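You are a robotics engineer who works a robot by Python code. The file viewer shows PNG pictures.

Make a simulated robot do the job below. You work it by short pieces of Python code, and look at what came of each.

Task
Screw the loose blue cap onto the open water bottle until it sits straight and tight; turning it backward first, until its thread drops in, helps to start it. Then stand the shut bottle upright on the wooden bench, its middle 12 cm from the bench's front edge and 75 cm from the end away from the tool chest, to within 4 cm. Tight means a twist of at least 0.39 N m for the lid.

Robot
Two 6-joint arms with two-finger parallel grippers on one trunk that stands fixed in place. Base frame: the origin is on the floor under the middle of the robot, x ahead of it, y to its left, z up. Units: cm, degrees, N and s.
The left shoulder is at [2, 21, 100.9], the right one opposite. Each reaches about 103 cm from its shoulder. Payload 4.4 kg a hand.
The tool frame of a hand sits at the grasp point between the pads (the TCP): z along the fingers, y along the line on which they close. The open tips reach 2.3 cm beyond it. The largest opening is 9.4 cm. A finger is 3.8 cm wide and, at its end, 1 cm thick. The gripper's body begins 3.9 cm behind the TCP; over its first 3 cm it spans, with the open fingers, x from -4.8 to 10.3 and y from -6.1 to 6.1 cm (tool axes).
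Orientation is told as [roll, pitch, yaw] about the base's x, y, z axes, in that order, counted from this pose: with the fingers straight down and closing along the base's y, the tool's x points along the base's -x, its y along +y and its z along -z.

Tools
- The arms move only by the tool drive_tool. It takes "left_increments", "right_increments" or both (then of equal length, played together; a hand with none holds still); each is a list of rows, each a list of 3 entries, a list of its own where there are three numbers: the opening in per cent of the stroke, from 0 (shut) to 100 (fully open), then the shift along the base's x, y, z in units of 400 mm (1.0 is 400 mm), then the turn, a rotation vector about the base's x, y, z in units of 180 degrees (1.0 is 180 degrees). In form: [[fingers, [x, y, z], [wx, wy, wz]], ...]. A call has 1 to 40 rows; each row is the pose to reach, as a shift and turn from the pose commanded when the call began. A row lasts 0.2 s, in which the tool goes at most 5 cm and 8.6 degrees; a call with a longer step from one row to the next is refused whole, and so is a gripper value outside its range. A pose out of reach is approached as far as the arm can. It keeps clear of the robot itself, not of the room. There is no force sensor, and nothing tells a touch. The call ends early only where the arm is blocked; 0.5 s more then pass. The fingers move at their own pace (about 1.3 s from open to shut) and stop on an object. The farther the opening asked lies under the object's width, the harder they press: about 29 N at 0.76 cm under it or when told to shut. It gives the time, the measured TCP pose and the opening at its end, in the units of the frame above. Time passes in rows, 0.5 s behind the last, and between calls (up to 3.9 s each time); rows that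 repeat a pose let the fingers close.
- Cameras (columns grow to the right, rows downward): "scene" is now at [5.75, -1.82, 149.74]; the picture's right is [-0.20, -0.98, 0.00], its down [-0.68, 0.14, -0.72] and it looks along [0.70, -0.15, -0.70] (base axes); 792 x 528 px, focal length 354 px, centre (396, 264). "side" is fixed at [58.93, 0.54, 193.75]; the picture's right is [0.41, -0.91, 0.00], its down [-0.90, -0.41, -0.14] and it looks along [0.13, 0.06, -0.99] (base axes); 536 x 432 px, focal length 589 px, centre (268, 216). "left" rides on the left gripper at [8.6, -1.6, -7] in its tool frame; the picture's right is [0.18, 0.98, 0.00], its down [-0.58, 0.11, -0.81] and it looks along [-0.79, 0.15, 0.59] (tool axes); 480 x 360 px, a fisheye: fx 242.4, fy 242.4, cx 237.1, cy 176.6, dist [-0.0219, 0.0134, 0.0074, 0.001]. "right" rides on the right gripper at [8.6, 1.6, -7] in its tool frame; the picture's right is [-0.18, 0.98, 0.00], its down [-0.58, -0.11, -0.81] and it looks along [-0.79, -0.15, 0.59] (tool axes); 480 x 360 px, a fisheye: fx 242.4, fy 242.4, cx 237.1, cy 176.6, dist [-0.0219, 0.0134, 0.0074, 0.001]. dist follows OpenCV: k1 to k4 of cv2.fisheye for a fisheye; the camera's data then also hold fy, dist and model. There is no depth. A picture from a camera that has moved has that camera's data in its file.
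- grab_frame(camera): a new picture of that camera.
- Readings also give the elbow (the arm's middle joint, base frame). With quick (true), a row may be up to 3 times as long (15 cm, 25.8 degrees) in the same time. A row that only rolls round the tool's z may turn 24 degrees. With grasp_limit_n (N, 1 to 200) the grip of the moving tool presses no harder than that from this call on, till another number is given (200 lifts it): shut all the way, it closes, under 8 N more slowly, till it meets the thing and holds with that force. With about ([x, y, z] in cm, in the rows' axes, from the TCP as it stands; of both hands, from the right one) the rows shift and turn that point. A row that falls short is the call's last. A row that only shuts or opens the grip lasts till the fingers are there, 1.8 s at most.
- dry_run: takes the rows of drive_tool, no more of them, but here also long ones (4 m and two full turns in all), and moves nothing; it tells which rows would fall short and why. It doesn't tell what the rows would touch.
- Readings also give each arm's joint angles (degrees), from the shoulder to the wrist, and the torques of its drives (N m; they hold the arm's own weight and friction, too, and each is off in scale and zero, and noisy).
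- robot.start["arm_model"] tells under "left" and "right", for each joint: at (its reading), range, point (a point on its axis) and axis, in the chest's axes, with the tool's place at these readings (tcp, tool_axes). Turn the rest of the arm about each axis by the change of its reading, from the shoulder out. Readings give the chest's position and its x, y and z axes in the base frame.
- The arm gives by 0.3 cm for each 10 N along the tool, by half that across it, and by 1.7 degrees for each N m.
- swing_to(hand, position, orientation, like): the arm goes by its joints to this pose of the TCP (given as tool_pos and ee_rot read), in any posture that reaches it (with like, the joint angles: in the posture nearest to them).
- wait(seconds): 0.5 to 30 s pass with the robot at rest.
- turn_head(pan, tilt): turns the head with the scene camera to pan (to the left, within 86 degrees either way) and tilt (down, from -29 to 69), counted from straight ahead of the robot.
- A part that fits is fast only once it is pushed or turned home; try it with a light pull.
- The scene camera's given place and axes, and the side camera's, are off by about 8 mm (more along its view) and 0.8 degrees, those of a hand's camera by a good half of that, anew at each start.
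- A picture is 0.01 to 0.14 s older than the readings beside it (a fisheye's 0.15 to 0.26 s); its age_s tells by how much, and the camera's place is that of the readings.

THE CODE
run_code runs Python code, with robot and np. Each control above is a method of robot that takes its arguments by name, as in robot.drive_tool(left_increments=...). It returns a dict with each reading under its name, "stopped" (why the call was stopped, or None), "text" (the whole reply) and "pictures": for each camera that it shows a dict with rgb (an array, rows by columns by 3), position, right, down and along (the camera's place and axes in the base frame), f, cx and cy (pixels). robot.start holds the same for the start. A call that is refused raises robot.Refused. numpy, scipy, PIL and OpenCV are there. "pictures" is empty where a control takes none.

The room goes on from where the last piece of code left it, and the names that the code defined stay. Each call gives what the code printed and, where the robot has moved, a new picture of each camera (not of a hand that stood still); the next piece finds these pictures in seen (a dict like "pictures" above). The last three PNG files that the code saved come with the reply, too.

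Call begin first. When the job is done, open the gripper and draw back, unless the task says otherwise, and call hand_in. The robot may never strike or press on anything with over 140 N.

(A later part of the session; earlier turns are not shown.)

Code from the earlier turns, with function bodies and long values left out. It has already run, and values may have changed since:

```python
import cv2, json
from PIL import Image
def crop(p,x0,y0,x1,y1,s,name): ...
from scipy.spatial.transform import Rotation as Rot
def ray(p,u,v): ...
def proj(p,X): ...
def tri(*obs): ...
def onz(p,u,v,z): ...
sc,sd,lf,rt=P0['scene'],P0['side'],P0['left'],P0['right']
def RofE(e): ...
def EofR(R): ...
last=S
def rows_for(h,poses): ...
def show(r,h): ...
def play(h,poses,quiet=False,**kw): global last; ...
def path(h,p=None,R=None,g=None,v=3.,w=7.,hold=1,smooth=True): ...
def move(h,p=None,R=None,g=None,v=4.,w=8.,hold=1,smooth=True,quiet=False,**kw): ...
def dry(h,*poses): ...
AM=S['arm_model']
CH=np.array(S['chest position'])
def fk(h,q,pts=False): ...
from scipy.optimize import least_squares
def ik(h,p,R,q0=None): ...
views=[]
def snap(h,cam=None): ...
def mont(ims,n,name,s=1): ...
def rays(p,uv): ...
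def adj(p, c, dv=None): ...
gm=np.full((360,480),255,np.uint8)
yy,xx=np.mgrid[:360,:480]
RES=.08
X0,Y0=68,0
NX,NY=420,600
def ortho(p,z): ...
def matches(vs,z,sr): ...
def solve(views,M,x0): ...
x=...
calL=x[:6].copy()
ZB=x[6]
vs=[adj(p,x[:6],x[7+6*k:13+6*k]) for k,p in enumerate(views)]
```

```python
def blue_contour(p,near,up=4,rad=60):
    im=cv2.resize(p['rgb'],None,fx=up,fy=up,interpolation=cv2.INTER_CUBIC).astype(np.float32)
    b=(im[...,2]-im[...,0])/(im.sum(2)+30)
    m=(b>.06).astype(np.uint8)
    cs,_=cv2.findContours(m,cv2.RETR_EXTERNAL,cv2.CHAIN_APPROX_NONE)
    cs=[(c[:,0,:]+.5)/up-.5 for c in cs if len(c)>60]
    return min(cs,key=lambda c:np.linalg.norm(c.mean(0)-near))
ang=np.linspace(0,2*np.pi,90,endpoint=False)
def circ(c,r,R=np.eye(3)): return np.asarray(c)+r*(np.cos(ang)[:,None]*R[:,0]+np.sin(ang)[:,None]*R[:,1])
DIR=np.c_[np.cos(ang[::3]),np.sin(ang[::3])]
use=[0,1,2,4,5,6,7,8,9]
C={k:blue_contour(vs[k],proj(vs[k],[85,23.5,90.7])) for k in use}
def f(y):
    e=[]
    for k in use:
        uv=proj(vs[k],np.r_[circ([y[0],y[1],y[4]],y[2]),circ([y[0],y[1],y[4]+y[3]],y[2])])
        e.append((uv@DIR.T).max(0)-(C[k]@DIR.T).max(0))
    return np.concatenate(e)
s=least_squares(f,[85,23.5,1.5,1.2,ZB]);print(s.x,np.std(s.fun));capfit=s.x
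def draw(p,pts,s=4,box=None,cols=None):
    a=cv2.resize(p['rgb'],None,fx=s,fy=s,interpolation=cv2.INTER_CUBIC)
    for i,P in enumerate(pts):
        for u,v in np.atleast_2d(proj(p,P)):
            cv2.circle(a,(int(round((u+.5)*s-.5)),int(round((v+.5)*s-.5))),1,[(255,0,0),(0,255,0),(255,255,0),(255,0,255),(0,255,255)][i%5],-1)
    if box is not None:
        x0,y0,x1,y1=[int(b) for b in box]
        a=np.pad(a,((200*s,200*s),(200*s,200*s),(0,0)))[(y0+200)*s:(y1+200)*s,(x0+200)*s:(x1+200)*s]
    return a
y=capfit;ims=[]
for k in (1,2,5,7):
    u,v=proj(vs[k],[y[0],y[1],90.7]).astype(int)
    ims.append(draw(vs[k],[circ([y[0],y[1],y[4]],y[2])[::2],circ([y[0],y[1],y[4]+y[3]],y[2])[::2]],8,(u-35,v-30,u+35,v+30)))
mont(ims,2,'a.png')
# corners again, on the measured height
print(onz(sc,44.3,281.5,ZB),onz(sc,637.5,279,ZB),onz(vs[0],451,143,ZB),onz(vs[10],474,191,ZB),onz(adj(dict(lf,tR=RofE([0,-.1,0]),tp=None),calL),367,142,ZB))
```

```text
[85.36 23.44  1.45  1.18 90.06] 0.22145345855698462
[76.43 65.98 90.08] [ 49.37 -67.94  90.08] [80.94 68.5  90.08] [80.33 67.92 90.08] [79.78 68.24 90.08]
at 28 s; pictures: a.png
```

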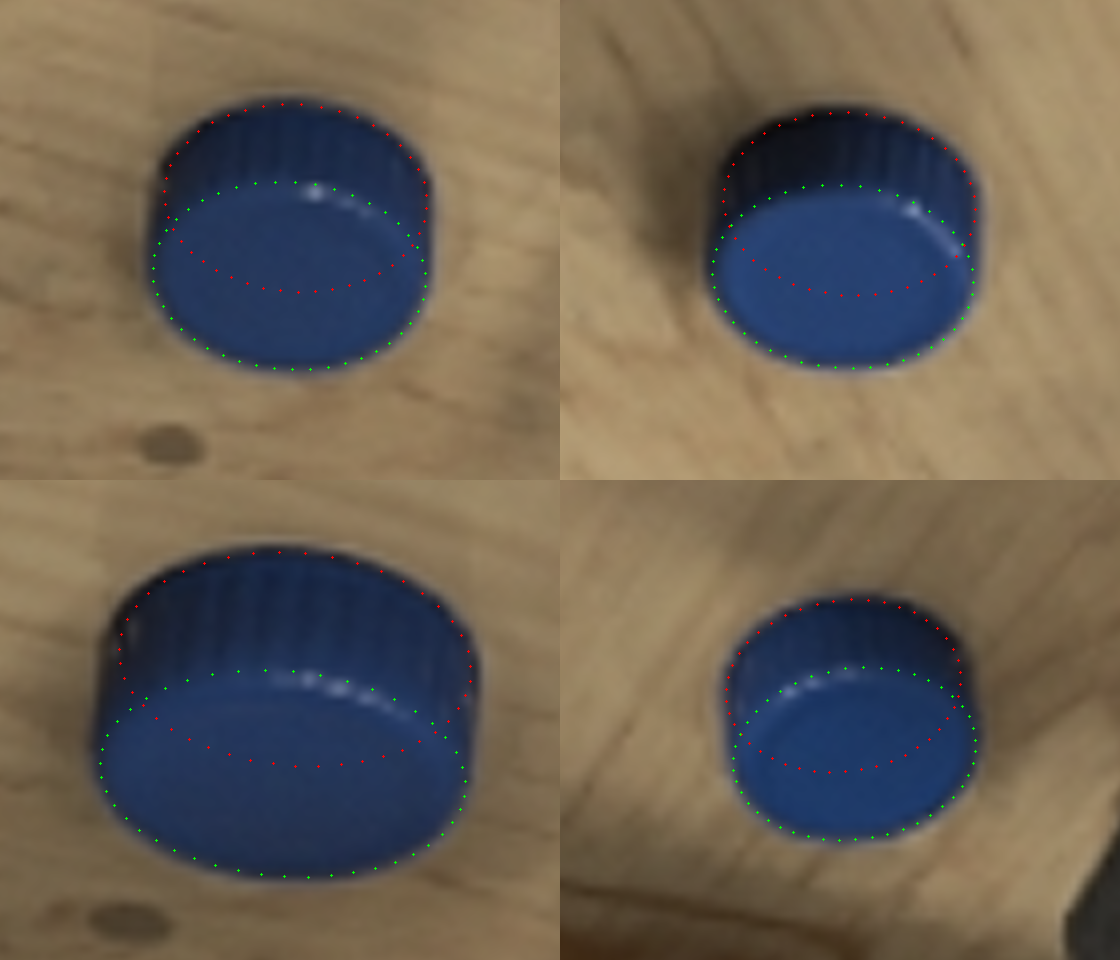

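```python
bv=[]
for p,e in [([68,12,112],[0,-15,-55]),([66,4,117],[0,-10,-40]),([74,6,118],[0,-10,-75])]:
    q,err=ik('left',np.array(p,float),RofE(e),last['left_joint angles']);print(q,err)
    move('left',p,RofE(e),hold=3)
    bv.append(adj(snap('left'),calL))
mont(bv,2,'a.png',1.8)
```

```text
[-18.99  33.42   0.    83.92 -11.84  57.55 -31.58] 0.0
left t 30.8 pos [68.24, 11.91, 111.98] rot [-0.2, -15.0, -54.8] open 9.38 q [-19.0, 33.7, 0.0, 83.2, -11.6, 58.0, -31.6] tq [-8.9, -24.98, 0.29, -15.28, -0.96, -0.21, -0.27] stop None
[-28.3   34.84   0.    79.55 -17.04  66.17  -6.04] 0.0
left t 32.3 pos [66.2, 4.2, 116.98] rot [-0.1, -10.2, -40.1] open 9.38 q [-28.1, 34.9, 0.0, 79.2, -16.9, 66.2, -6.4] tq [-8.43, -25.01, -0.09, -15.5, -0.97, -0.19, -0.29] stop None
[-23.26  47.15   0.    51.87 -10.64  82.84 -50.68] 0.0
left t 34.4 pos [74.08, 6.15, 117.94] rot [-0.4, -10.0, -74.8] open 9.38 q [-23.2, 47.6, 0.0, 50.8, -10.4, 83.7, -50.8] tq [-10.73, -29.64, 0.14, -14.67, -1.01, -0.15, -0.22] stop None
at 34 s; pictures: scene, left, side, a.png
```

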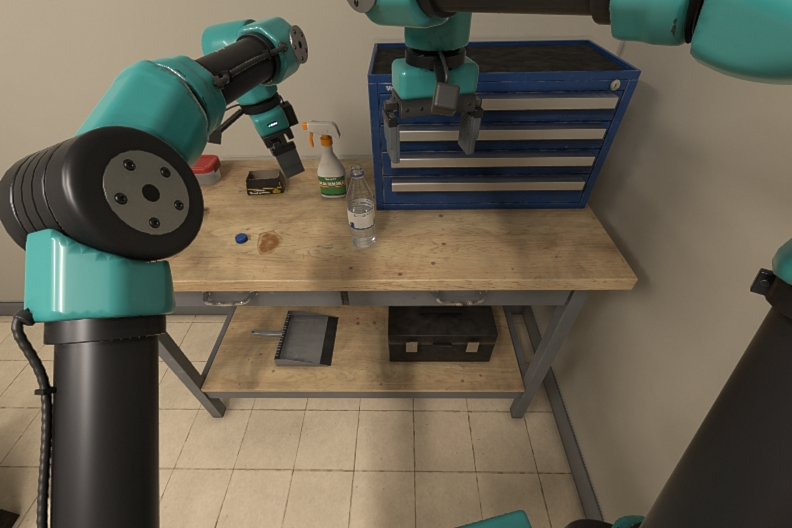

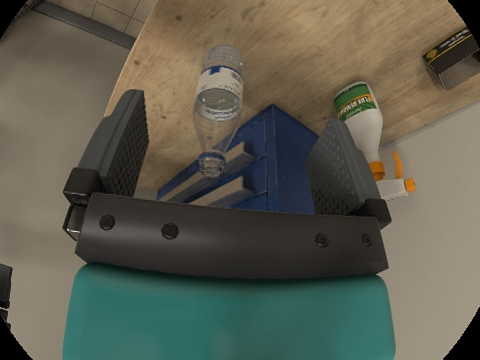

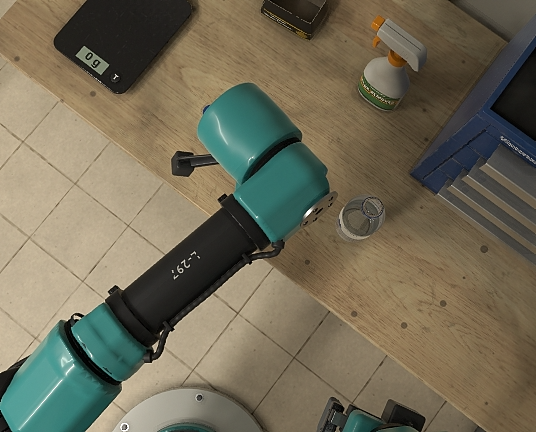

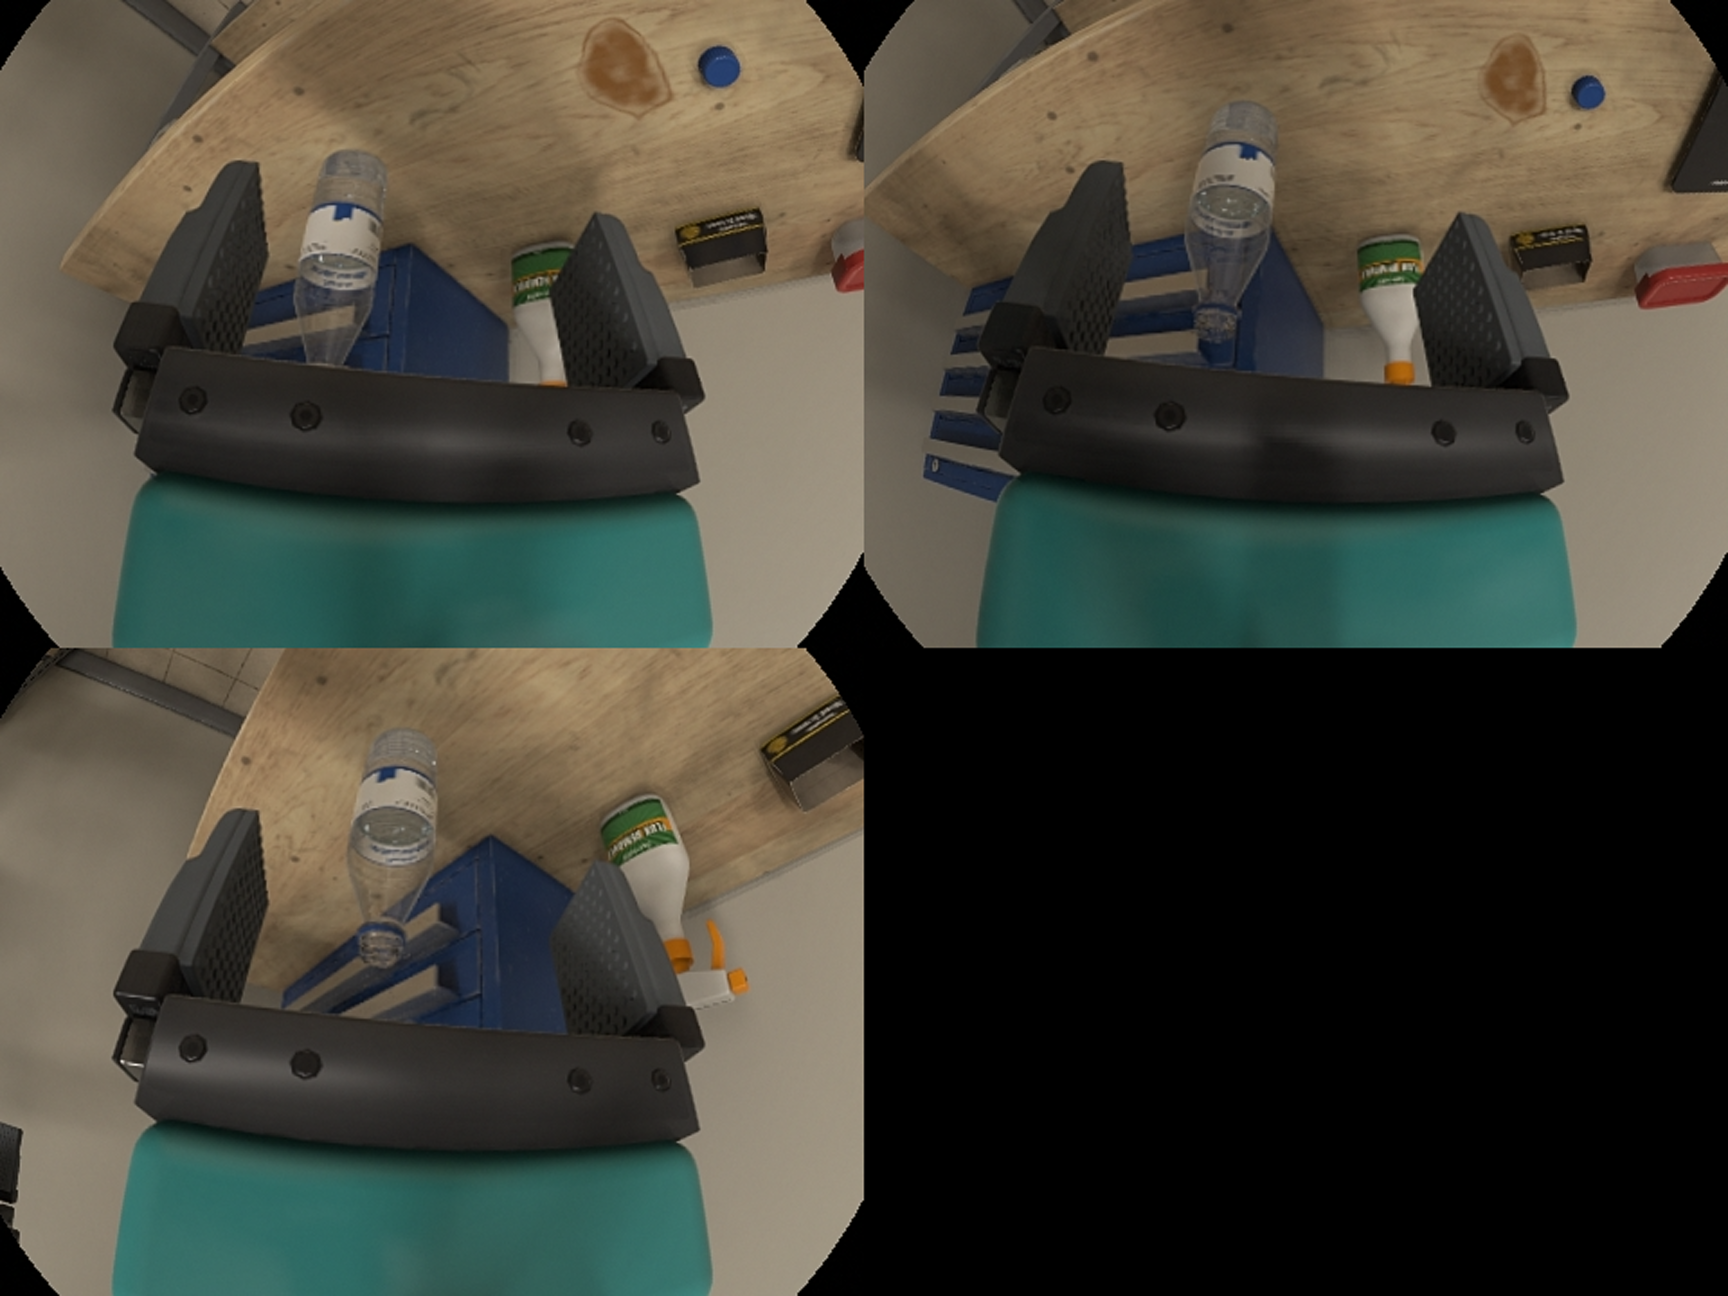

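```python
X,e=tri((bv[1],(1216-864)/1.8,325/1.8),(bv[2],380/1.8,(950-648)/1.8));print(X,e)
bx,by=X[:2]
ims=[]
for p in bv:
    u,v=proj(p,[bx,by,102]).astype(int)
    ims.append(draw(p,[circ([bx,by,X[2]],1.25)[::3],circ([bx,by,ZB],2.8)[::3],circ([bx,by,97],3.2)[::3],circ([bx,by,102],3.2)[::3]],6,(u-45,v-65,u+45,v+90)))
mont(ims,3,'a.png')
print('corner R',onz(bv[0],61/1.8,267/1.8,ZB),'chest corner',onz(bv[0],412/1.8,243/1.8,ZB),onz(bv[2],272.5,104,ZB))
```

```text
[ 77.57  -8.1  110.72] [0.07, 0.07]
corner R [ 50.1  -64.51  90.08] chest corner [ 90.69 -14.01  90.08] [ 90.63 -13.97  90.08]
at 34 s; pictures: a.png
```

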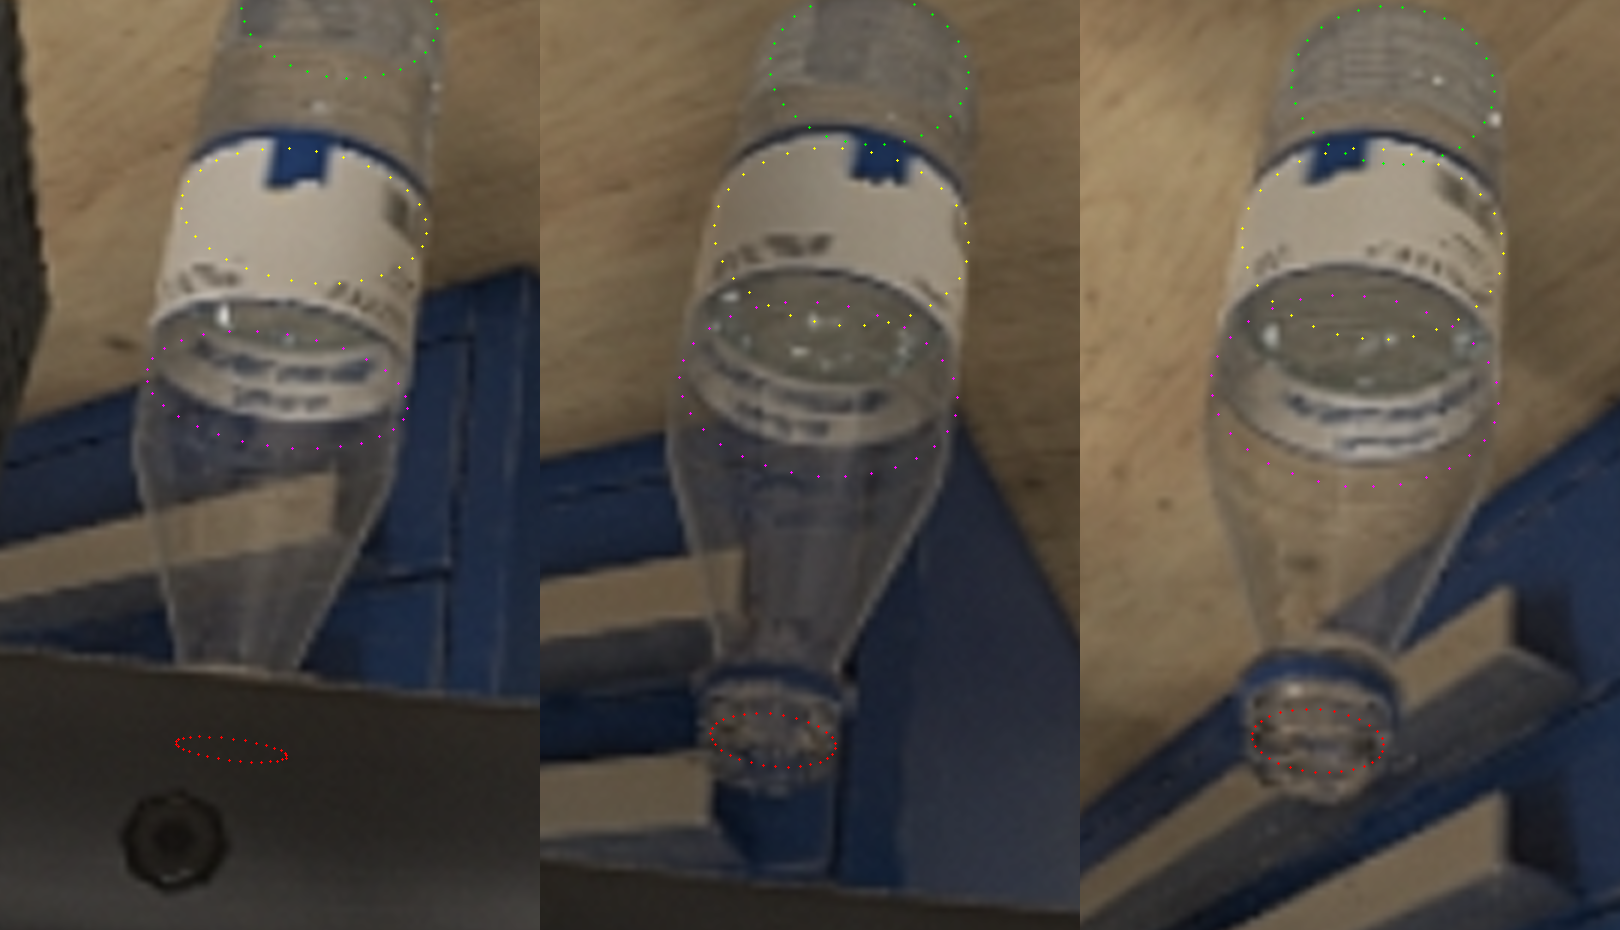

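```python
move('left',[74,20,108],RofE([0,0,0]))
move('left',[80,23.44,96],RofE([0,0,0]),g=52,hold=5)
p=adj(snap('left'),calL)
for z in (93.5,92.55): dry('left',([85.36,23.44,z],RofE([0,0,0])))
def tool2w(p,T): return p['tp']+np.asarray(T,float)@p['tR'].T
o=p['open']/2
pts=[tool2w(p,[[x,s*o,2.3] for x in np.linspace(-1.9,1.9,20) for s in(-1,1)]),tool2w(p,[[x,s*o,z] for z in np.linspace(-2,2.3,22) for s in(-1,1) for x in(-1.9,1.9)]),tool2w(p,[[0,0,0],[0,0,2.3]])]
Image.fromarray(draw(p,pts,5,(120,50,360,230))).save('a.png')
```

```text
left t 37.8 pos [74.14, 20.01, 108.05] rot [-0.1, 0.1, 0.1] open 9.38 q [-12.6, 44.2, 0.0, 67.3, -20.2, 74.0, 19.2] tq [-10.89, -29.18, 0.26, -15.25, -0.98, 0.11, -0.29] stop None
left t 40.1 pos [79.81, 23.39, 96.04] rot [-0.1, 0.2, 0.1] open 4.88 q [-6.4, 56.4, 0.0, 58.4, -21.2, 69.0, 14.9] tq [-12.5, -33.55, 0.19, -14.76, -0.95, 0.08, -0.27] stop None
every row is in reach
every row is in reach
at 40 s; pictures: scene, left, side, a.png
```

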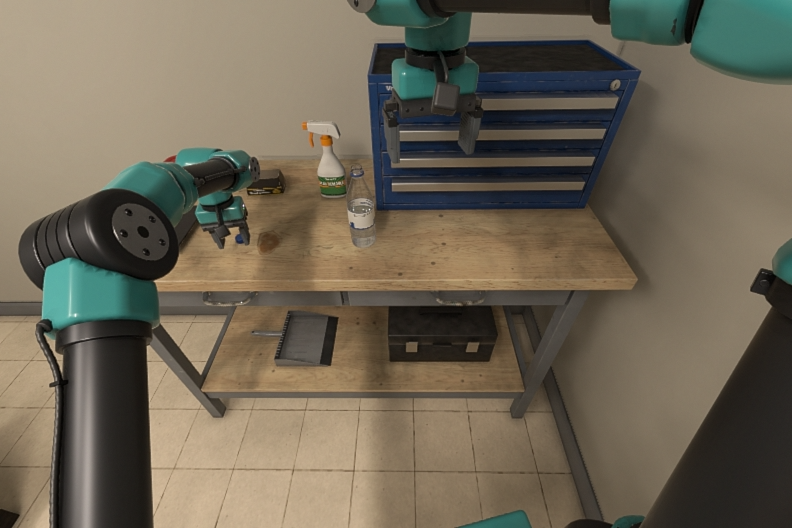

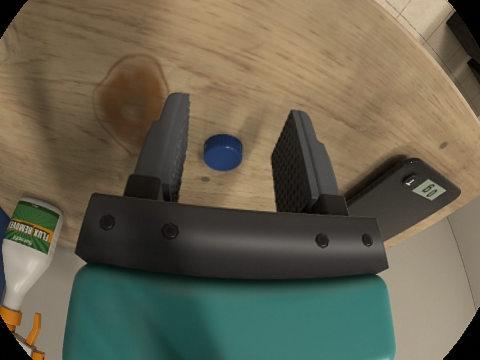

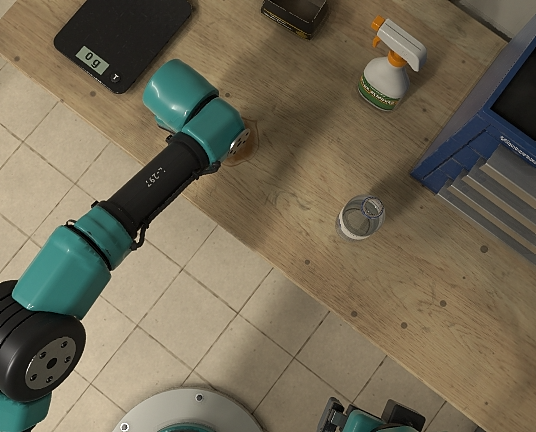

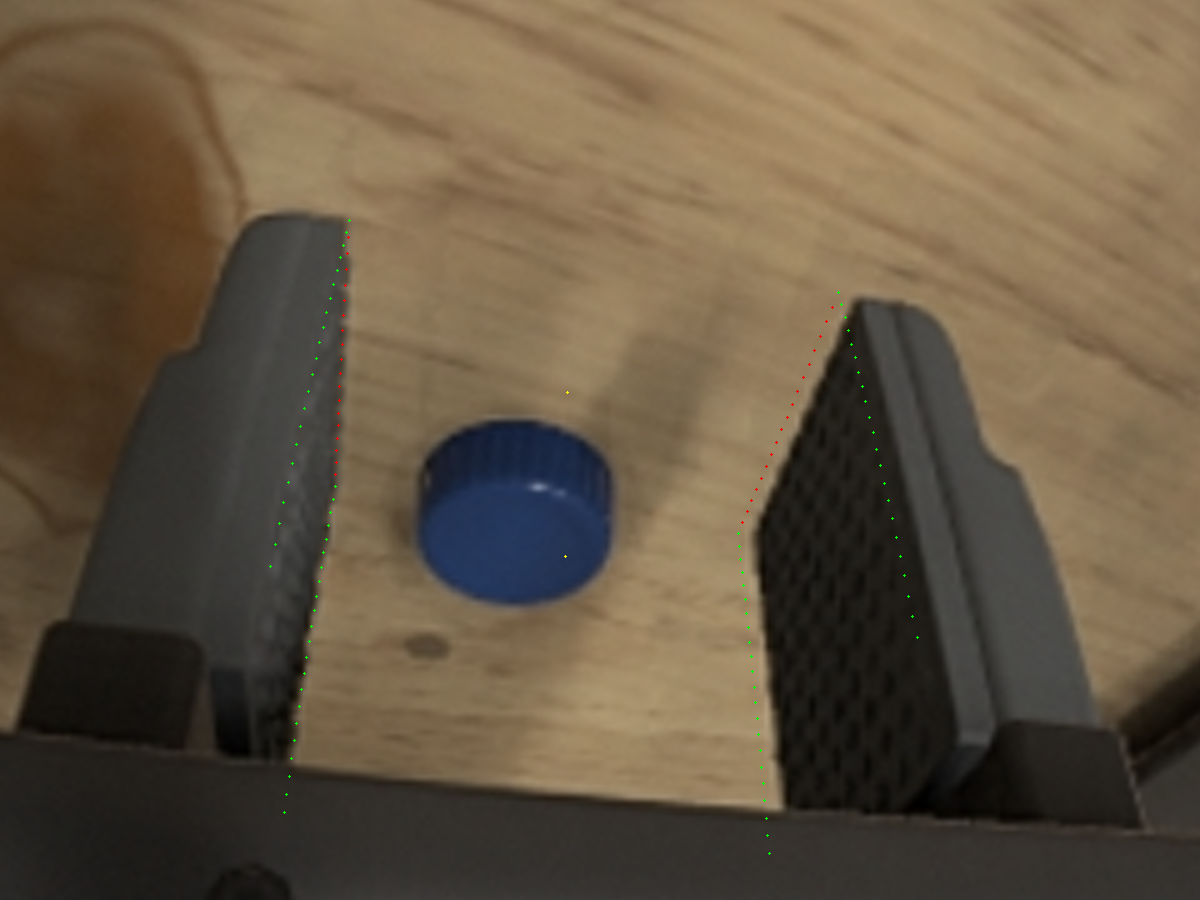

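```python
move('left',[82,23.44,94.4],v=1.5,quiet=True)
move('left',[85.36,23.44,93.9],v=.8,hold=1,quiet=True)
move('left',[85.36,23.44,93.0],v=.4,hold=4)
def fitcap_tool(p,guess,r=1.45,h=1.18,z=None,free_z=True):
    c=blue_contour(p,proj(p,tool2w(p,guess)))
    def f(y):
        T=np.r_[circ([y[0],y[1],y[2]],r),circ([y[0],y[1],y[2]-h],r)]
        return (proj(p,tool2w(p,T))@DIR.T).max(0)-(c@DIR.T).max(0)
    s=least_squares(f,guess,loss='soft_l1',f_scale=.3);return s.x,np.std(s.fun)
p=adj(snap('left'),calL)
y,e=fitcap_tool(p,[0,0,2.9]);print(y,e,tool2w(p,y))
Image.fromarray(draw(p,[tool2w(p,circ(y,1.45)),tool2w(p,circ(y-[0,0,1.18],1.45))],6,(150,60,330,200))).save('a.png')
```

```text
left t 44.7 pos [85.4, 23.46, 93.09] rot [-0.1, 0.2, 0.1] open 4.88 q [-5.2, 71.4, 0.0, 29.9, -20.0, 81.3, 8.9] tq [-13.85, -36.28, 0.21, -15.13, -1.07, 0.05, -0.28] stop None
[ 0.17 -0.09  2.85] 0.2805261257526908 [85.22 23.36 90.24]
at 45 s; pictures: scene, left, side, a.png
```

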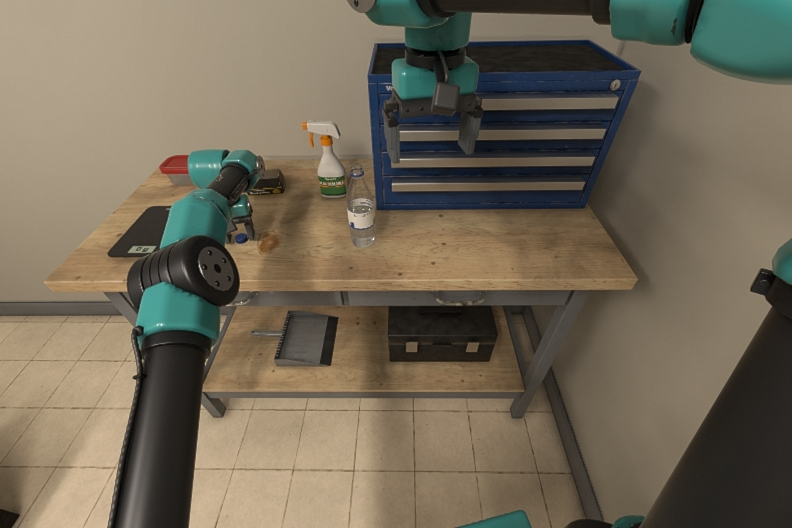

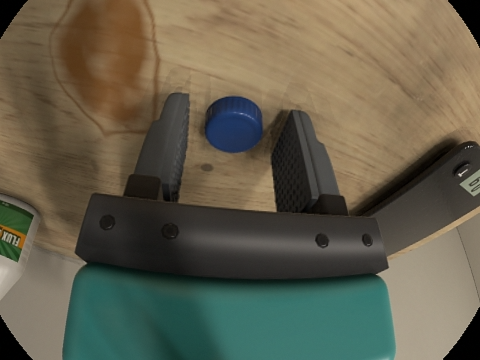

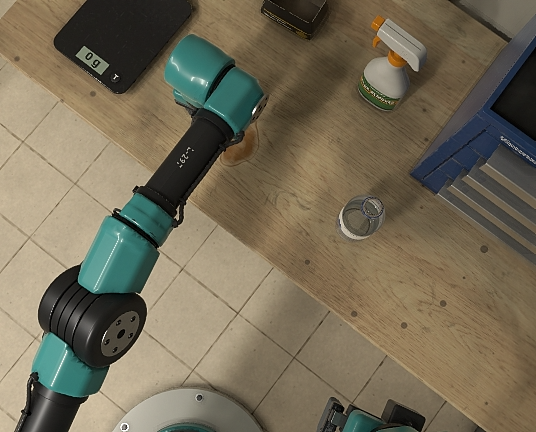

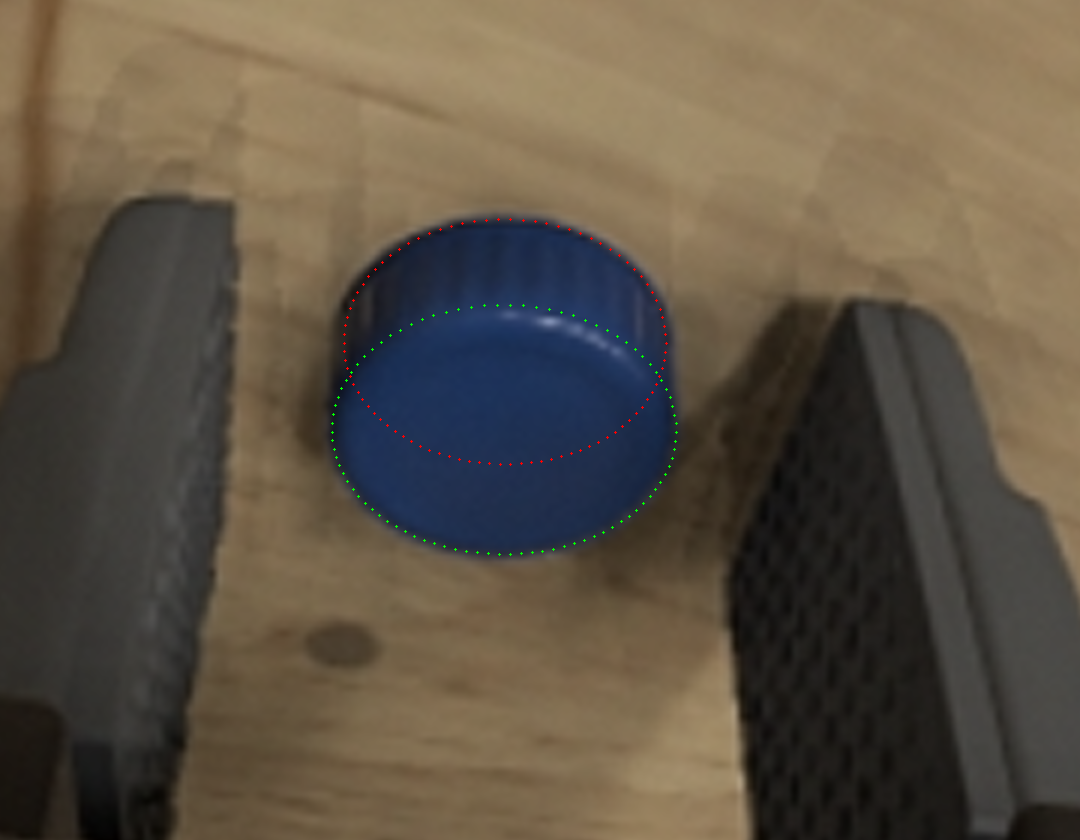

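```python
def register(p,refs,z):
    dv=np.zeros(6)
    for sr in(8,4):
        q=adj(p,np.zeros(6),dv);W=[];U=[]
        for rf in refs:
            M=matches([rf,q],z,sr)
            if len(M)==0: continue
            d=rays(rf,M[:,2:4]);W.append(rf['position']+d*((z-rf['position'][2])/d[:,2])[:,None]);U.append(M[:,4:6])
        W=np.vstack(W);U=np.vstack(U)
        s=least_squares(lambda dv:(proj(adj(p,np.zeros(6),dv),W)-U).ravel(),dv,loss='cauchy',f_scale=.3);dv=s.x
    q=adj(p,np.zeros(6),dv);q['tp']=p['tp']+dv[:3];q['tR']=Rot.from_rotvec(np.radians(dv[3:])).as_matrix()@p['tR']
    print('reg',len(W),dv,np.median(abs(s.fun)));return q
move('left',[85.33,23.42,92.58],v=.3,hold=4)
p=adj(snap('left'),calL)
gm_open=gm.copy()
gm=np.full((360,480),255,np.uint8)
cv2.fillPoly(gm,[np.array([[55,360],[70,190],[120,170],[165,86],[195,86],[190,195],[268,200],[266,150],[288,104],[315,108],[352,195],[396,205],[402,360]])],0);gm[np.hypot(xx-237,yy-177)>245]=0
gm=gm&gm_open
q=register(p,vs[1:8],ZB)
print(q['tp'],(np.array([85.36,23.44,90.06])-q['tp'])@q['tR'])
print(fitcap_tool(p,[0,0,2.5]))
```

```text
left t 46.2 pos [85.49, 23.51, 92.74] rot [-0.1, 0.2, 0.1] open 4.88 q [-5.1, 71.0, 0.0, 31.3, -20.1, 80.3, 9.1] tq [-13.79, -36.09, 0.12, -14.8, -1.06, 0.07, -0.29] stop None
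reg 8 [-0.02 -0.04  0.03 -0.24  0.1  -0.12] 0.04991798795344948
[85.47 23.47 92.77] [ 0.09 -0.01  2.71]
(array([ 0.26, -0.04,  2.55]), np.float64(0.2630199665446639))
at 46 s; pictures: scene, left, side
```

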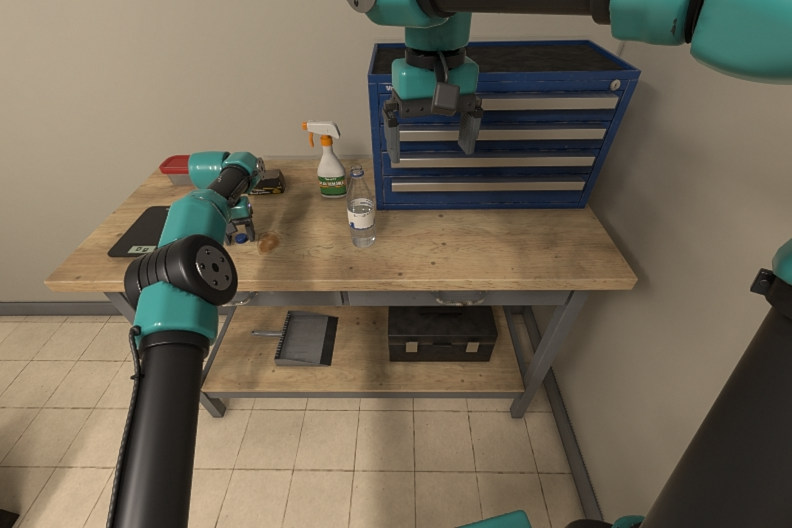

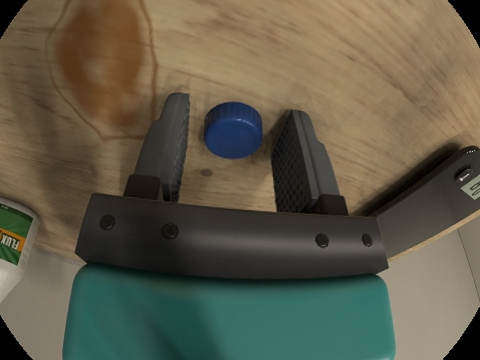

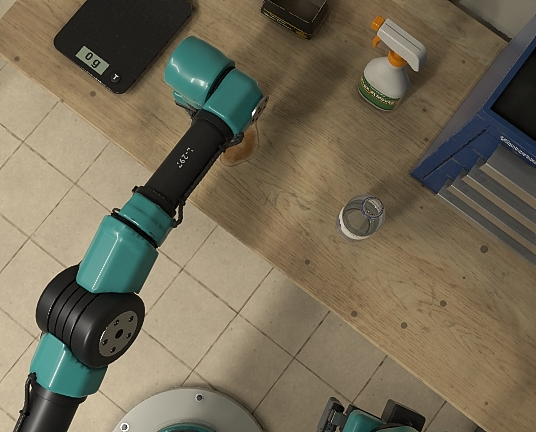

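```python
move('left',[85.2,23.40,92.40],v=.3,hold=4)
p=adj(snap('left'),calL);print(fitcap_tool(p,[0,0,2.5]))
q=register(p,vs[1:8],ZB);print(q['tp'],(np.array([85.36,23.44,90.06])-q['tp'])@q['tR'])
move('left',g=38,hold=2)
move('left',g=0,hold=6,grasp_limit_n=15)
pg=adj(snap('left'),calL);print(fitcap_tool(pg,[0,0,2.5]))
crop(pg,160,70,320,190,6,'a.png')
```

```text
left t 47.5 pos [85.24, 23.51, 92.41] rot [-0.1, 0.2, 0.1] open 4.88 q [-5.1, 70.4, 0.0, 33.1, -20.2, 79.2, 9.5] tq [-13.58, -35.87, 0.17, -15.2, -1.05, 0.04, -0.3] stop None
(array([-0.  , -0.07,  2.26]), np.float64(0.21315786027415493))
reg 13 [-0.05 -0.12  0.08 -0.    0.89 -0.14] 0.14013198349402956
[85.19 23.39 92.49] [-0.22  0.05  2.43]
left t 48.5 pos [85.23, 23.51, 92.4] rot [-0.1, 0.2, 0.1] open 3.56 q [-5.1, 70.4, 0.0, 33.1, -20.2, 79.2, 9.5] tq [-13.77, -36.2, 0.17, -15.08, -1.03, 0.04, -0.26] stop None
left t 50.5 pos [85.23, 23.51, 92.41] rot [-0.2, 0.2, 0.1] open 3.11 q [-5.1, 70.4, 0.0, 33.1, -20.2, 79.2, 9.5] tq [-13.61, -36.0, 0.15, -14.98, -1.03, 0.02, -0.31] stop None
(array([-0.04, -0.01,  2.32]), np.float64(0.46928029171939717))
at 51 s; pictures: scene, left, side, a.png
```

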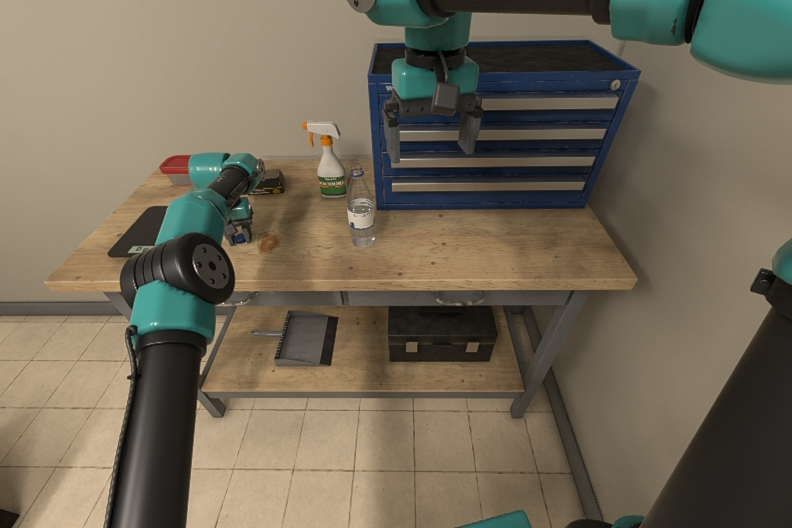

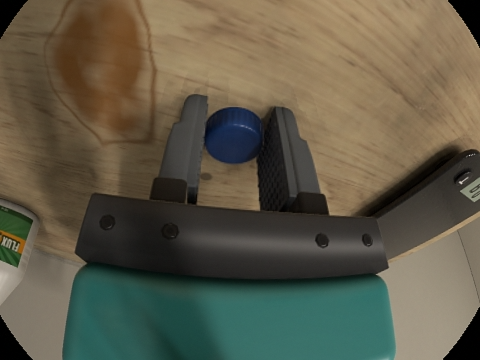

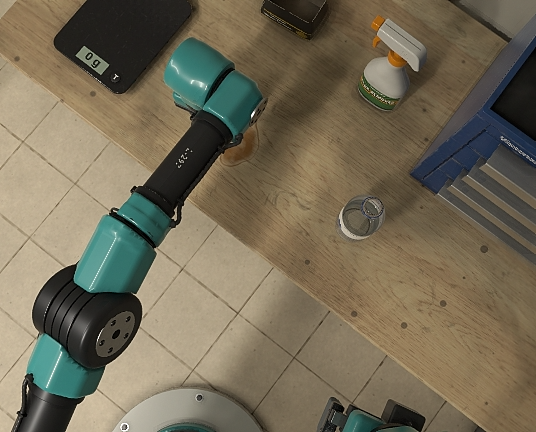

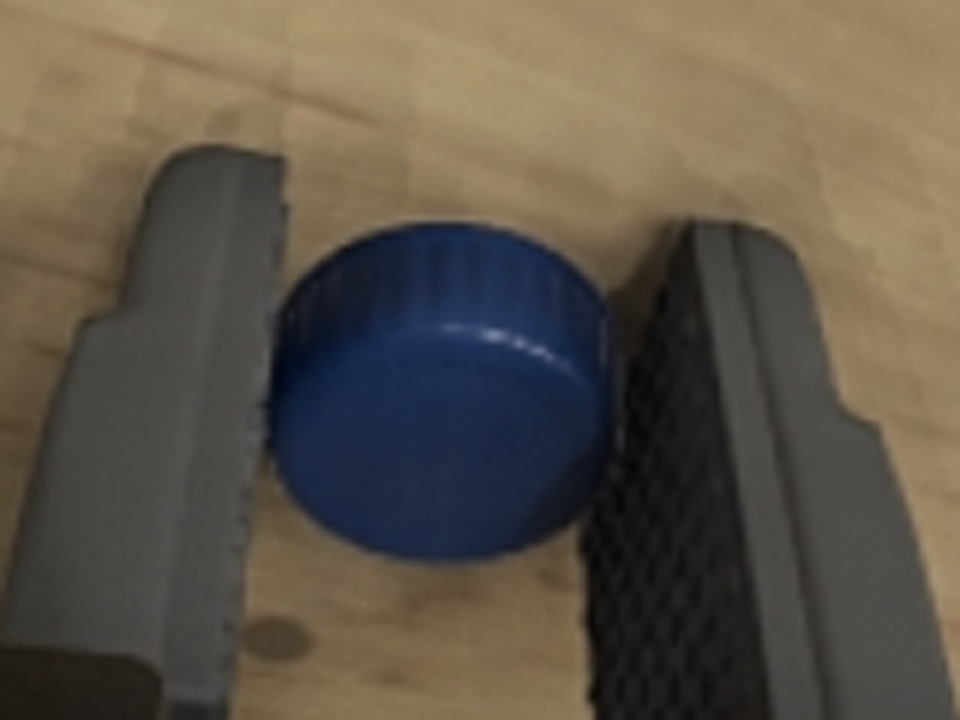

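```python
move('left',[85.0,23.4,93.4],v=.5,hold=0,quiet=True)
move('left',[72,24,108],v=3,hold=3)
pg2=adj(snap('left'),calL);print(fitcap_tool(pg2,[0,0,2.5]))
def Rside(psi,t,up=True):
    psi,t=np.radians([psi,t]);z=np.array([np.cos(psi)*np.cos(t),np.sin(psi)*np.cos(t),-np.sin(t)])
    x=np.array([np.cos(psi)*np.sin(t),np.sin(psi)*np.sin(t),np.cos(t)])*(1 if up else -1)
    return np.c_[x,np.cross(z,x),z]
rng=np.random.default_rng(0)
def allik(h,p,R):
    out=[]
    for k in range(25):
        q0=np.array([-20,40,0,90,rng.uniform(-160,160),rng.uniform(-110,110),rng.uniform(-170,170)])
        q,e=ik(h,np.array(p,float),R,q0)
        if e<.05 and not any(np.abs(q-o).max()<1 for o in out): out.append(q)
    return out
for psi,t,up in[(15,10,True),(30,10,True),(45,10,True),(60,10,True),(30,20,False),(45,30,False)]:
    for p in([77.55,-8.1,99],[72,-3,99]):
        print(psi,t,up,p,[q.round().tolist() for q in allik('right',p,Rside(psi,t,up))])
```

```text
left t 54.4 pos [72.12, 24.15, 108.03] rot [-0.2, 0.2, 0.1] open 3.08 q [-9.9, 40.5, 0.0, 72.6, -20.6, 71.8, 17.3] tq [-10.44, -28.31, -0.05, -15.33, -1.02, 0.05, -0.29] stop None
(array([-0.04,  0.04,  2.33]), np.float64(0.8620124602087121))
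15 10 True [77.55, -8.1, 99] [[-15.0, 48.0, 0.0, 102.0, 6.0, -45.0, 157.0]]
15 10 True [72, -3, 99] [[-21.0, 47.0, 0.0, 109.0, 13.0, -52.0, 155.0]]
30 10 True [77.55, -8.1, 99] [[-10.0, 47.0, 0.0, 105.0, -21.0, -44.0, 172.0], [1.0, 47.0, 0.0, 93.0, 137.0, 37.0, 9.0]]
30 10 True [72, -3, 99] [[-17.0, 45.0, 0.0, 112.0, -11.0, -48.0, 166.0], [-3.0, 46.0, 0.0, 104.0, 149.0, 43.0, -2.0]]
45 10 True [77.55, -8.1, 99] [[-5.0, 47.0, 0.0, 104.0, -49.0, -45.0, -172.0], [1.0, 48.0, 0.0, 84.0, 106.0, 39.0, 35.0]]
45 10 True [72, -3, 99] [[-2.0, 46.0, 0.0, 96.0, 119.0, 40.0, 21.0]]
60 10 True [77.55, -8.1, 99] [[1.0, 51.0, 0.0, 76.0, 84.0, 49.0, 53.0], [-0.0, 49.0, 0.0, 99.0, -76.0, -50.0, -156.0]]
60 10 True [72, -3, 99] [[-2.0, 48.0, 0.0, 88.0, 94.0, 46.0, 41.0], [-6.0, 46.0, 0.0, 110.0, -65.0, -50.0, -166.0]]
30 20 False [77.55, -8.1, 99] [[-12.0, 45.0, 0.0, 103.0, -18.0, -30.0, -9.0], [-1.0, 46.0, 0.0, 90.0, 129.0, 23.0, -161.0]]
30 20 False [72, -3, 99] [[-18.0, 43.0, 0.0, 110.0, -6.0, -34.0, -17.0]]
45 30 False [77.55, -8.1, 99] [[-7.0, 44.0, 0.0, 102.0, -63.0, -22.0, 24.0], [-6.0, 46.0, 0.0, 81.0, 65.0, 22.0, -101.0]]
45 30 False [72, -3, 99] [[-10.0, 43.0, 0.0, 90.0, 83.0, 17.0, -119.0], [-14.0, 42.0, 0.0, 110.0, -41.0, -22.0, 6.0]]
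at 54 s; pictures: scene, left, side
```

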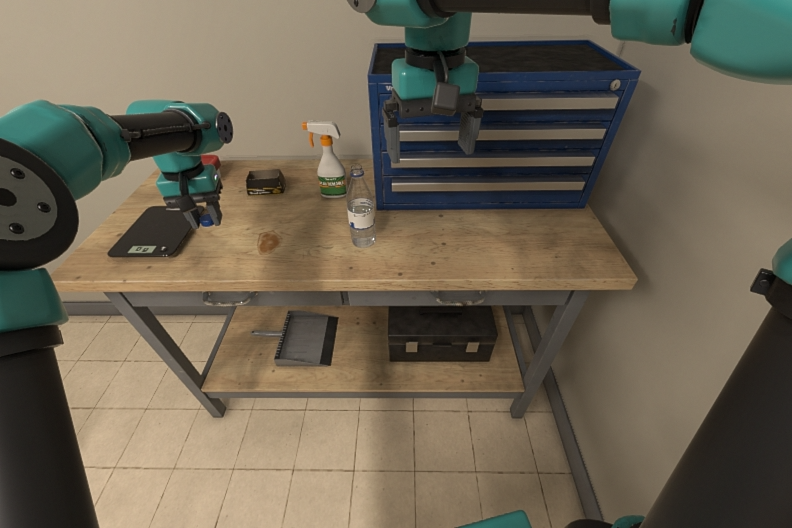

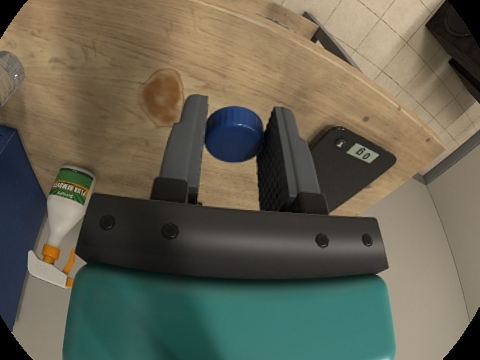

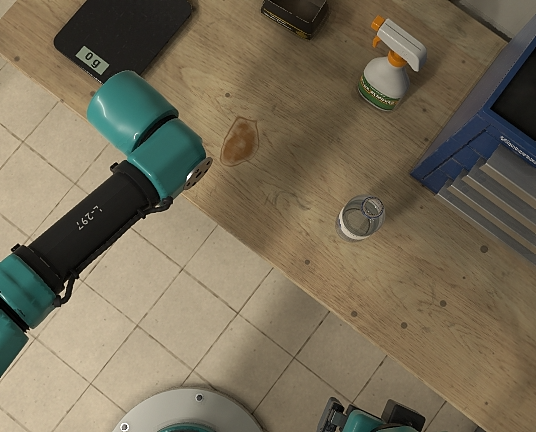

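```python
def links(h,q):
    m=AM[h];T=np.eye(4);P=[];A=[]
    for i in range(7):
        a=np.array(m['axis'][i]);pt=np.array(m['point'][i])
        P.append(T[:3,:3]@pt+T[:3,3]+CH);A.append(T[:3,:3]@a)
        if np.linalg.norm(a)<.5: continue
        Rj=Rot.from_rotvec(a/np.linalg.norm(a)*np.radians(q[i]-m['at'][i])).as_matrix()
        J=np.eye(4);J[:3,:3]=Rj;J[:3,3]=pt-Rj@pt;T=T@J
    fe=P[4]+A[4]*((P[5]-P[4])@A[4])
    return dict(elbow=P[3],fa=P[4],fe=fe,flange=fe+(fe-P[5])*.8,wrist=P[5])
for psi,t in[(10,10),(45,10),(55,10),(65,10)]:
    for p in([77.55,-8.1,99],[72,-3,99]):
        for q in allik('right',p,Rside(psi,t)):
            print(psi,t,p,q.round(),{k:v.round().tolist() for k,v in links('right',q).items()})
for p in([72,-3,113.6],[71,0,113.6],[75,-7,113.6]):
    q,e=ik('left',np.array(p),RofE([0,0,0]));print(p,q.round(),e,{k:v.round().tolist() for k,v in links('left',q).items()})
```

```text
10 10 [77.55, -8.1, 99] [-16.  48.   0. 101.  14. -47. 153.] {'elbow': [38.0, -21.0, 131.0], 'fa': [47.0, -16.0, 124.0], 'fe': [60.0, -5.0, 105.0], 'flange': [59.0, 0.0, 108.0], 'wrist': [60.0, -11.0, 102.0]}
10 10 [72, -3, 99] [-22.  47.   0. 108.  20. -53. 151.] {'elbow': [36.0, -18.0, 133.0], 'fa': [44.0, -11.0, 125.0], 'fe': [54.0, 0.0, 105.0], 'flange': [54.0, 5.0, 108.0], 'wrist': [55.0, -6.0, 102.0]}
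45 10 [77.55, -8.1, 99] [  -5.   47.    0.  104.  -49.  -45. -172.] {'elbow': [39.0, -28.0, 129.0], 'fa': [48.0, -24.0, 122.0], 'fe': [60.0, -16.0, 101.0], 'flange': [56.0, -12.0, 100.0], 'wrist': [65.0, -20.0, 102.0]}
45 10 [77.55, -8.1, 99] [  1.  48.   0.  84. 106.  39.  35.] {'elbow': [40.0, -31.0, 127.0], 'fa': [51.0, -30.0, 122.0], 'fe': [70.0, -24.0, 106.0], 'flange': [73.0, -27.0, 109.0], 'wrist': [65.0, -20.0, 102.0]}
45 10 [72, -3, 99] [ -2.  46.   0.  96. 119.  40.  21.] {'elbow': [39.0, -30.0, 129.0], 'fa': [49.0, -27.0, 123.0], 'fe': [65.0, -20.0, 105.0], 'flange': [69.0, -23.0, 107.0], 'wrist': [60.0, -15.0, 102.0]}
55 10 [77.55, -8.1, 99] [ 1. 50.  0. 79. 90. 45. 48.] {'elbow': [40.0, -31.0, 126.0], 'fa': [52.0, -29.0, 122.0], 'fe': [72.0, -24.0, 107.0], 'flange': [75.0, -26.0, 111.0], 'wrist': [68.0, -22.0, 102.0]}
55 10 [77.55, -8.1, 99] [  -2.   48.    0.  101.  -68.  -48. -161.] {'elbow': [40.0, -30.0, 128.0], 'fa': [49.0, -27.0, 120.0], 'fe': [62.0, -19.0, 100.0], 'flange': [57.0, -16.0, 98.0], 'wrist': [68.0, -22.0, 102.0]}
55 10 [72, -3, 99] [ -2.  47.   0.  90. 101.  43.  35.] {'elbow': [39.0, -29.0, 129.0], 'fa': [50.0, -27.0, 123.0], 'fe': [67.0, -20.0, 106.0], 'flange': [71.0, -22.0, 109.0], 'wrist': [62.0, -17.0, 102.0]}
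55 10 [72, -3, 99] [  -8.   45.    0.  111.  -56.  -49. -171.] {'elbow': [38.0, -27.0, 131.0], 'fa': [46.0, -23.0, 122.0], 'fe': [56.0, -13.0, 101.0], 'flange': [52.0, -10.0, 100.0], 'wrist': [62.0, -17.0, 102.0]}
65 10 [77.55, -8.1, 99] [   1.   50.    0.   96.  -85.  -52. -151.] {'elbow': [41.0, -31.0, 126.0], 'fa': [50.0, -29.0, 119.0], 'fe': [64.0, -22.0, 99.0], 'flange': [60.0, -20.0, 96.0], 'wrist': [70.0, -24.0, 102.0]}
65 10 [77.55, -8.1, 99] [ 1. 52.  0. 73. 79. 53. 56.] {'elbow': [41.0, -30.0, 125.0], 'fa': [53.0, -29.0, 121.0], 'fe': [74.0, -25.0, 108.0], 'flange': [77.0, -25.0, 112.0], 'wrist': [70.0, -24.0, 102.0]}
65 10 [72, -3, 99] [-3. 49.  0. 85. 88. 49. 46.] {'elbow': [40.0, -29.0, 128.0], 'fa': [51.0, -27.0, 123.0], 'fe': [69.0, -20.0, 107.0], 'flange': [73.0, -21.0, 111.0], 'wrist': [65.0, -19.0, 102.0]}
65 10 [72, -3, 99] [  -4.   47.    0.  108.  -73.  -51. -162.] {'elbow': [39.0, -28.0, 129.0], 'fa': [48.0, -25.0, 121.0], 'fe': [58.0, -16.0, 100.0], 'flange': [53.0, -14.0, 98.0], 'wrist': [65.0, -19.0, 102.0]}
[72, -3, 113.6] [-30.  53.   0.  54. -17.  84.  34.] 0.0 {'elbow': [36.0, 11.0, 131.0], 'fa': [47.0, 5.0, 134.0], 'fe': [68.0, -9.0, 131.0], 'flange': [65.0, -14.0, 131.0], 'wrist': [72.0, -3.0, 131.0]}
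[71, 0, 113.6] [-29.  49.   0.  60. -18.  81.  33.] 0.0 {'elbow': [35.0, 13.0, 133.0], 'fa': [46.0, 8.0, 135.0], 'fe': [67.0, -6.0, 131.0], 'flange': [64.0, -11.0, 131.0], 'wrist': [71.0, -0.0, 131.0]}
[75, -7, 113.6] [-31.  64.   0.  32. -17.  95.  32.] 0.0 {'elbow': [39.0, 5.0, 124.0], 'fa': [50.0, 0.0, 129.0], 'fe': [71.0, -13.0, 131.0], 'flange': [68.0, -18.0, 131.0], 'wrist': [75.0, -7.0, 131.0]}
at 54 s; pictures: none, as the robot has not moved
```

```python
RB=Rside(50,5)
pS=np.array([58,-28,112.])
qS,e=ik('right',pS,RB,[0,40,0,100,110,45,30]);print(qS,e,EofR(RB))
qa=np.array(last['right_joint angles'])
for s in np.linspace(0,1,7):
    q=qa+(qS-qa)*s;print(q.round(),fk('right',q)[0].round(),{k:v.round().tolist() for k,v in links('right',q).items()})
zb=RB[:,2];pG=np.array([77.55,-8.1,98])-0.6*zb
for p in(pG-12*zb+[0,0,4],pG-8*zb,pG,pG+[-5,5,0]):
    q,e=ik('right',p,RB,qS);print(p,q.round(),e,{k:v.round().tolist() for k,v in links('right',q).items()})
```

```text
[ 18.02  18.61   0.   107.31  86.94  58.49  45.86] 0.0 [   0.   85. -130.]
[-30.  13.   0.  92. -17.  86.  33.] [ 50. -16. 129.] {'elbow': [15.0, -30.0, 145.0], 'fa': [26.0, -24.0, 148.0], 'fe': [47.0, -10.0, 147.0], 'flange': [44.0, -6.0, 147.0], 'wrist': [50.0, -16.0, 147.0]}
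[-22.  14.   0.  94.   0.  81.  35.] [ 50. -17. 123.] {'elbow': [16.0, -31.0, 145.0], 'fa': [28.0, -27.0, 146.0], 'fe': [50.0, -16.0, 142.0], 'flange': [48.0, -11.0, 144.0], 'wrist': [53.0, -22.0, 140.0]}
[-14.  15.   0.  97.  17.  77.  37.] [ 50. -17. 119.] {'elbow': [18.0, -33.0, 144.0], 'fa': [30.0, -30.0, 144.0], 'fe': [52.0, -21.0, 137.0], 'flange': [52.0, -17.0, 141.0], 'wrist': [53.0, -27.0, 133.0]}
[-6. 16.  0. 99. 35. 72. 39.] [ 51. -17. 116.] {'elbow': [19.0, -34.0, 143.0], 'fa': [31.0, -33.0, 142.0], 'fe': [54.0, -27.0, 133.0], 'flange': [55.0, -23.0, 137.0], 'wrist': [53.0, -31.0, 127.0]}
[  2.  17.   0. 102.  52.  68.  41.] [ 53. -19. 115.] {'elbow': [19.0, -37.0, 142.0], 'fa': [32.0, -36.0, 140.0], 'fe': [54.0, -33.0, 128.0], 'flange': [56.0, -31.0, 133.0], 'wrist': [51.0, -35.0, 122.0]}
[ 10.  18.   0. 105.  70.  63.  44.] [ 55. -22. 114.] {'elbow': [20.0, -39.0, 141.0], 'fa': [32.0, -40.0, 137.0], 'fe': [53.0, -39.0, 123.0], 'flange': [56.0, -39.0, 128.0], 'wrist': [49.0, -38.0, 117.0]}
[ 18.  19.   0. 107.  87.  58.  46.] [ 58. -28. 112.] {'elbow': [20.0, -41.0, 139.0], 'fa': [31.0, -43.0, 135.0], 'fe': [51.0, -44.0, 119.0], 'flange': [54.0, -47.0, 123.0], 'wrist': [47.0, -42.0, 114.0]}
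[ 69.48 -17.72 103.1 ] [ 9. 38.  0. 96. 98. 52. 37.] 0.0 {'elbow': [33.0, -38.0, 132.0], 'fa': [45.0, -38.0, 126.0], 'fe': [63.0, -35.0, 109.0], 'flange': [66.0, -37.0, 112.0], 'wrist': [58.0, -31.0, 105.0]}
[ 72.04 -14.66  98.75] [  8.  44.   0.  92. 101.  52.  33.] 0.0 {'elbow': [37.0, -36.0, 128.0], 'fa': [48.0, -36.0, 122.0], 'fe': [65.0, -32.0, 104.0], 'flange': [69.0, -35.0, 107.0], 'wrist': [61.0, -28.0, 100.0]}
[77.17 -8.56 98.05] [  3.  51.   0.  83. 103.  47.  36.] 0.0 {'elbow': [41.0, -32.0, 125.0], 'fa': [52.0, -31.0, 120.0], 'fe': [70.0, -25.0, 104.0], 'flange': [74.0, -28.0, 107.0], 'wrist': [66.0, -22.0, 100.0]}
[72.17 -3.56 98.05] [ -0.  48.   0.  93. 113.  48.  24.] 0.0 {'elbow': [40.0, -30.0, 127.0], 'fa': [50.0, -28.0, 121.0], 'fe': [66.0, -21.0, 102.0], 'flange': [70.0, -24.0, 105.0], 'wrist': [61.0, -17.0, 100.0]}
at 54 s; pictures: none, as the robot has not moved
```

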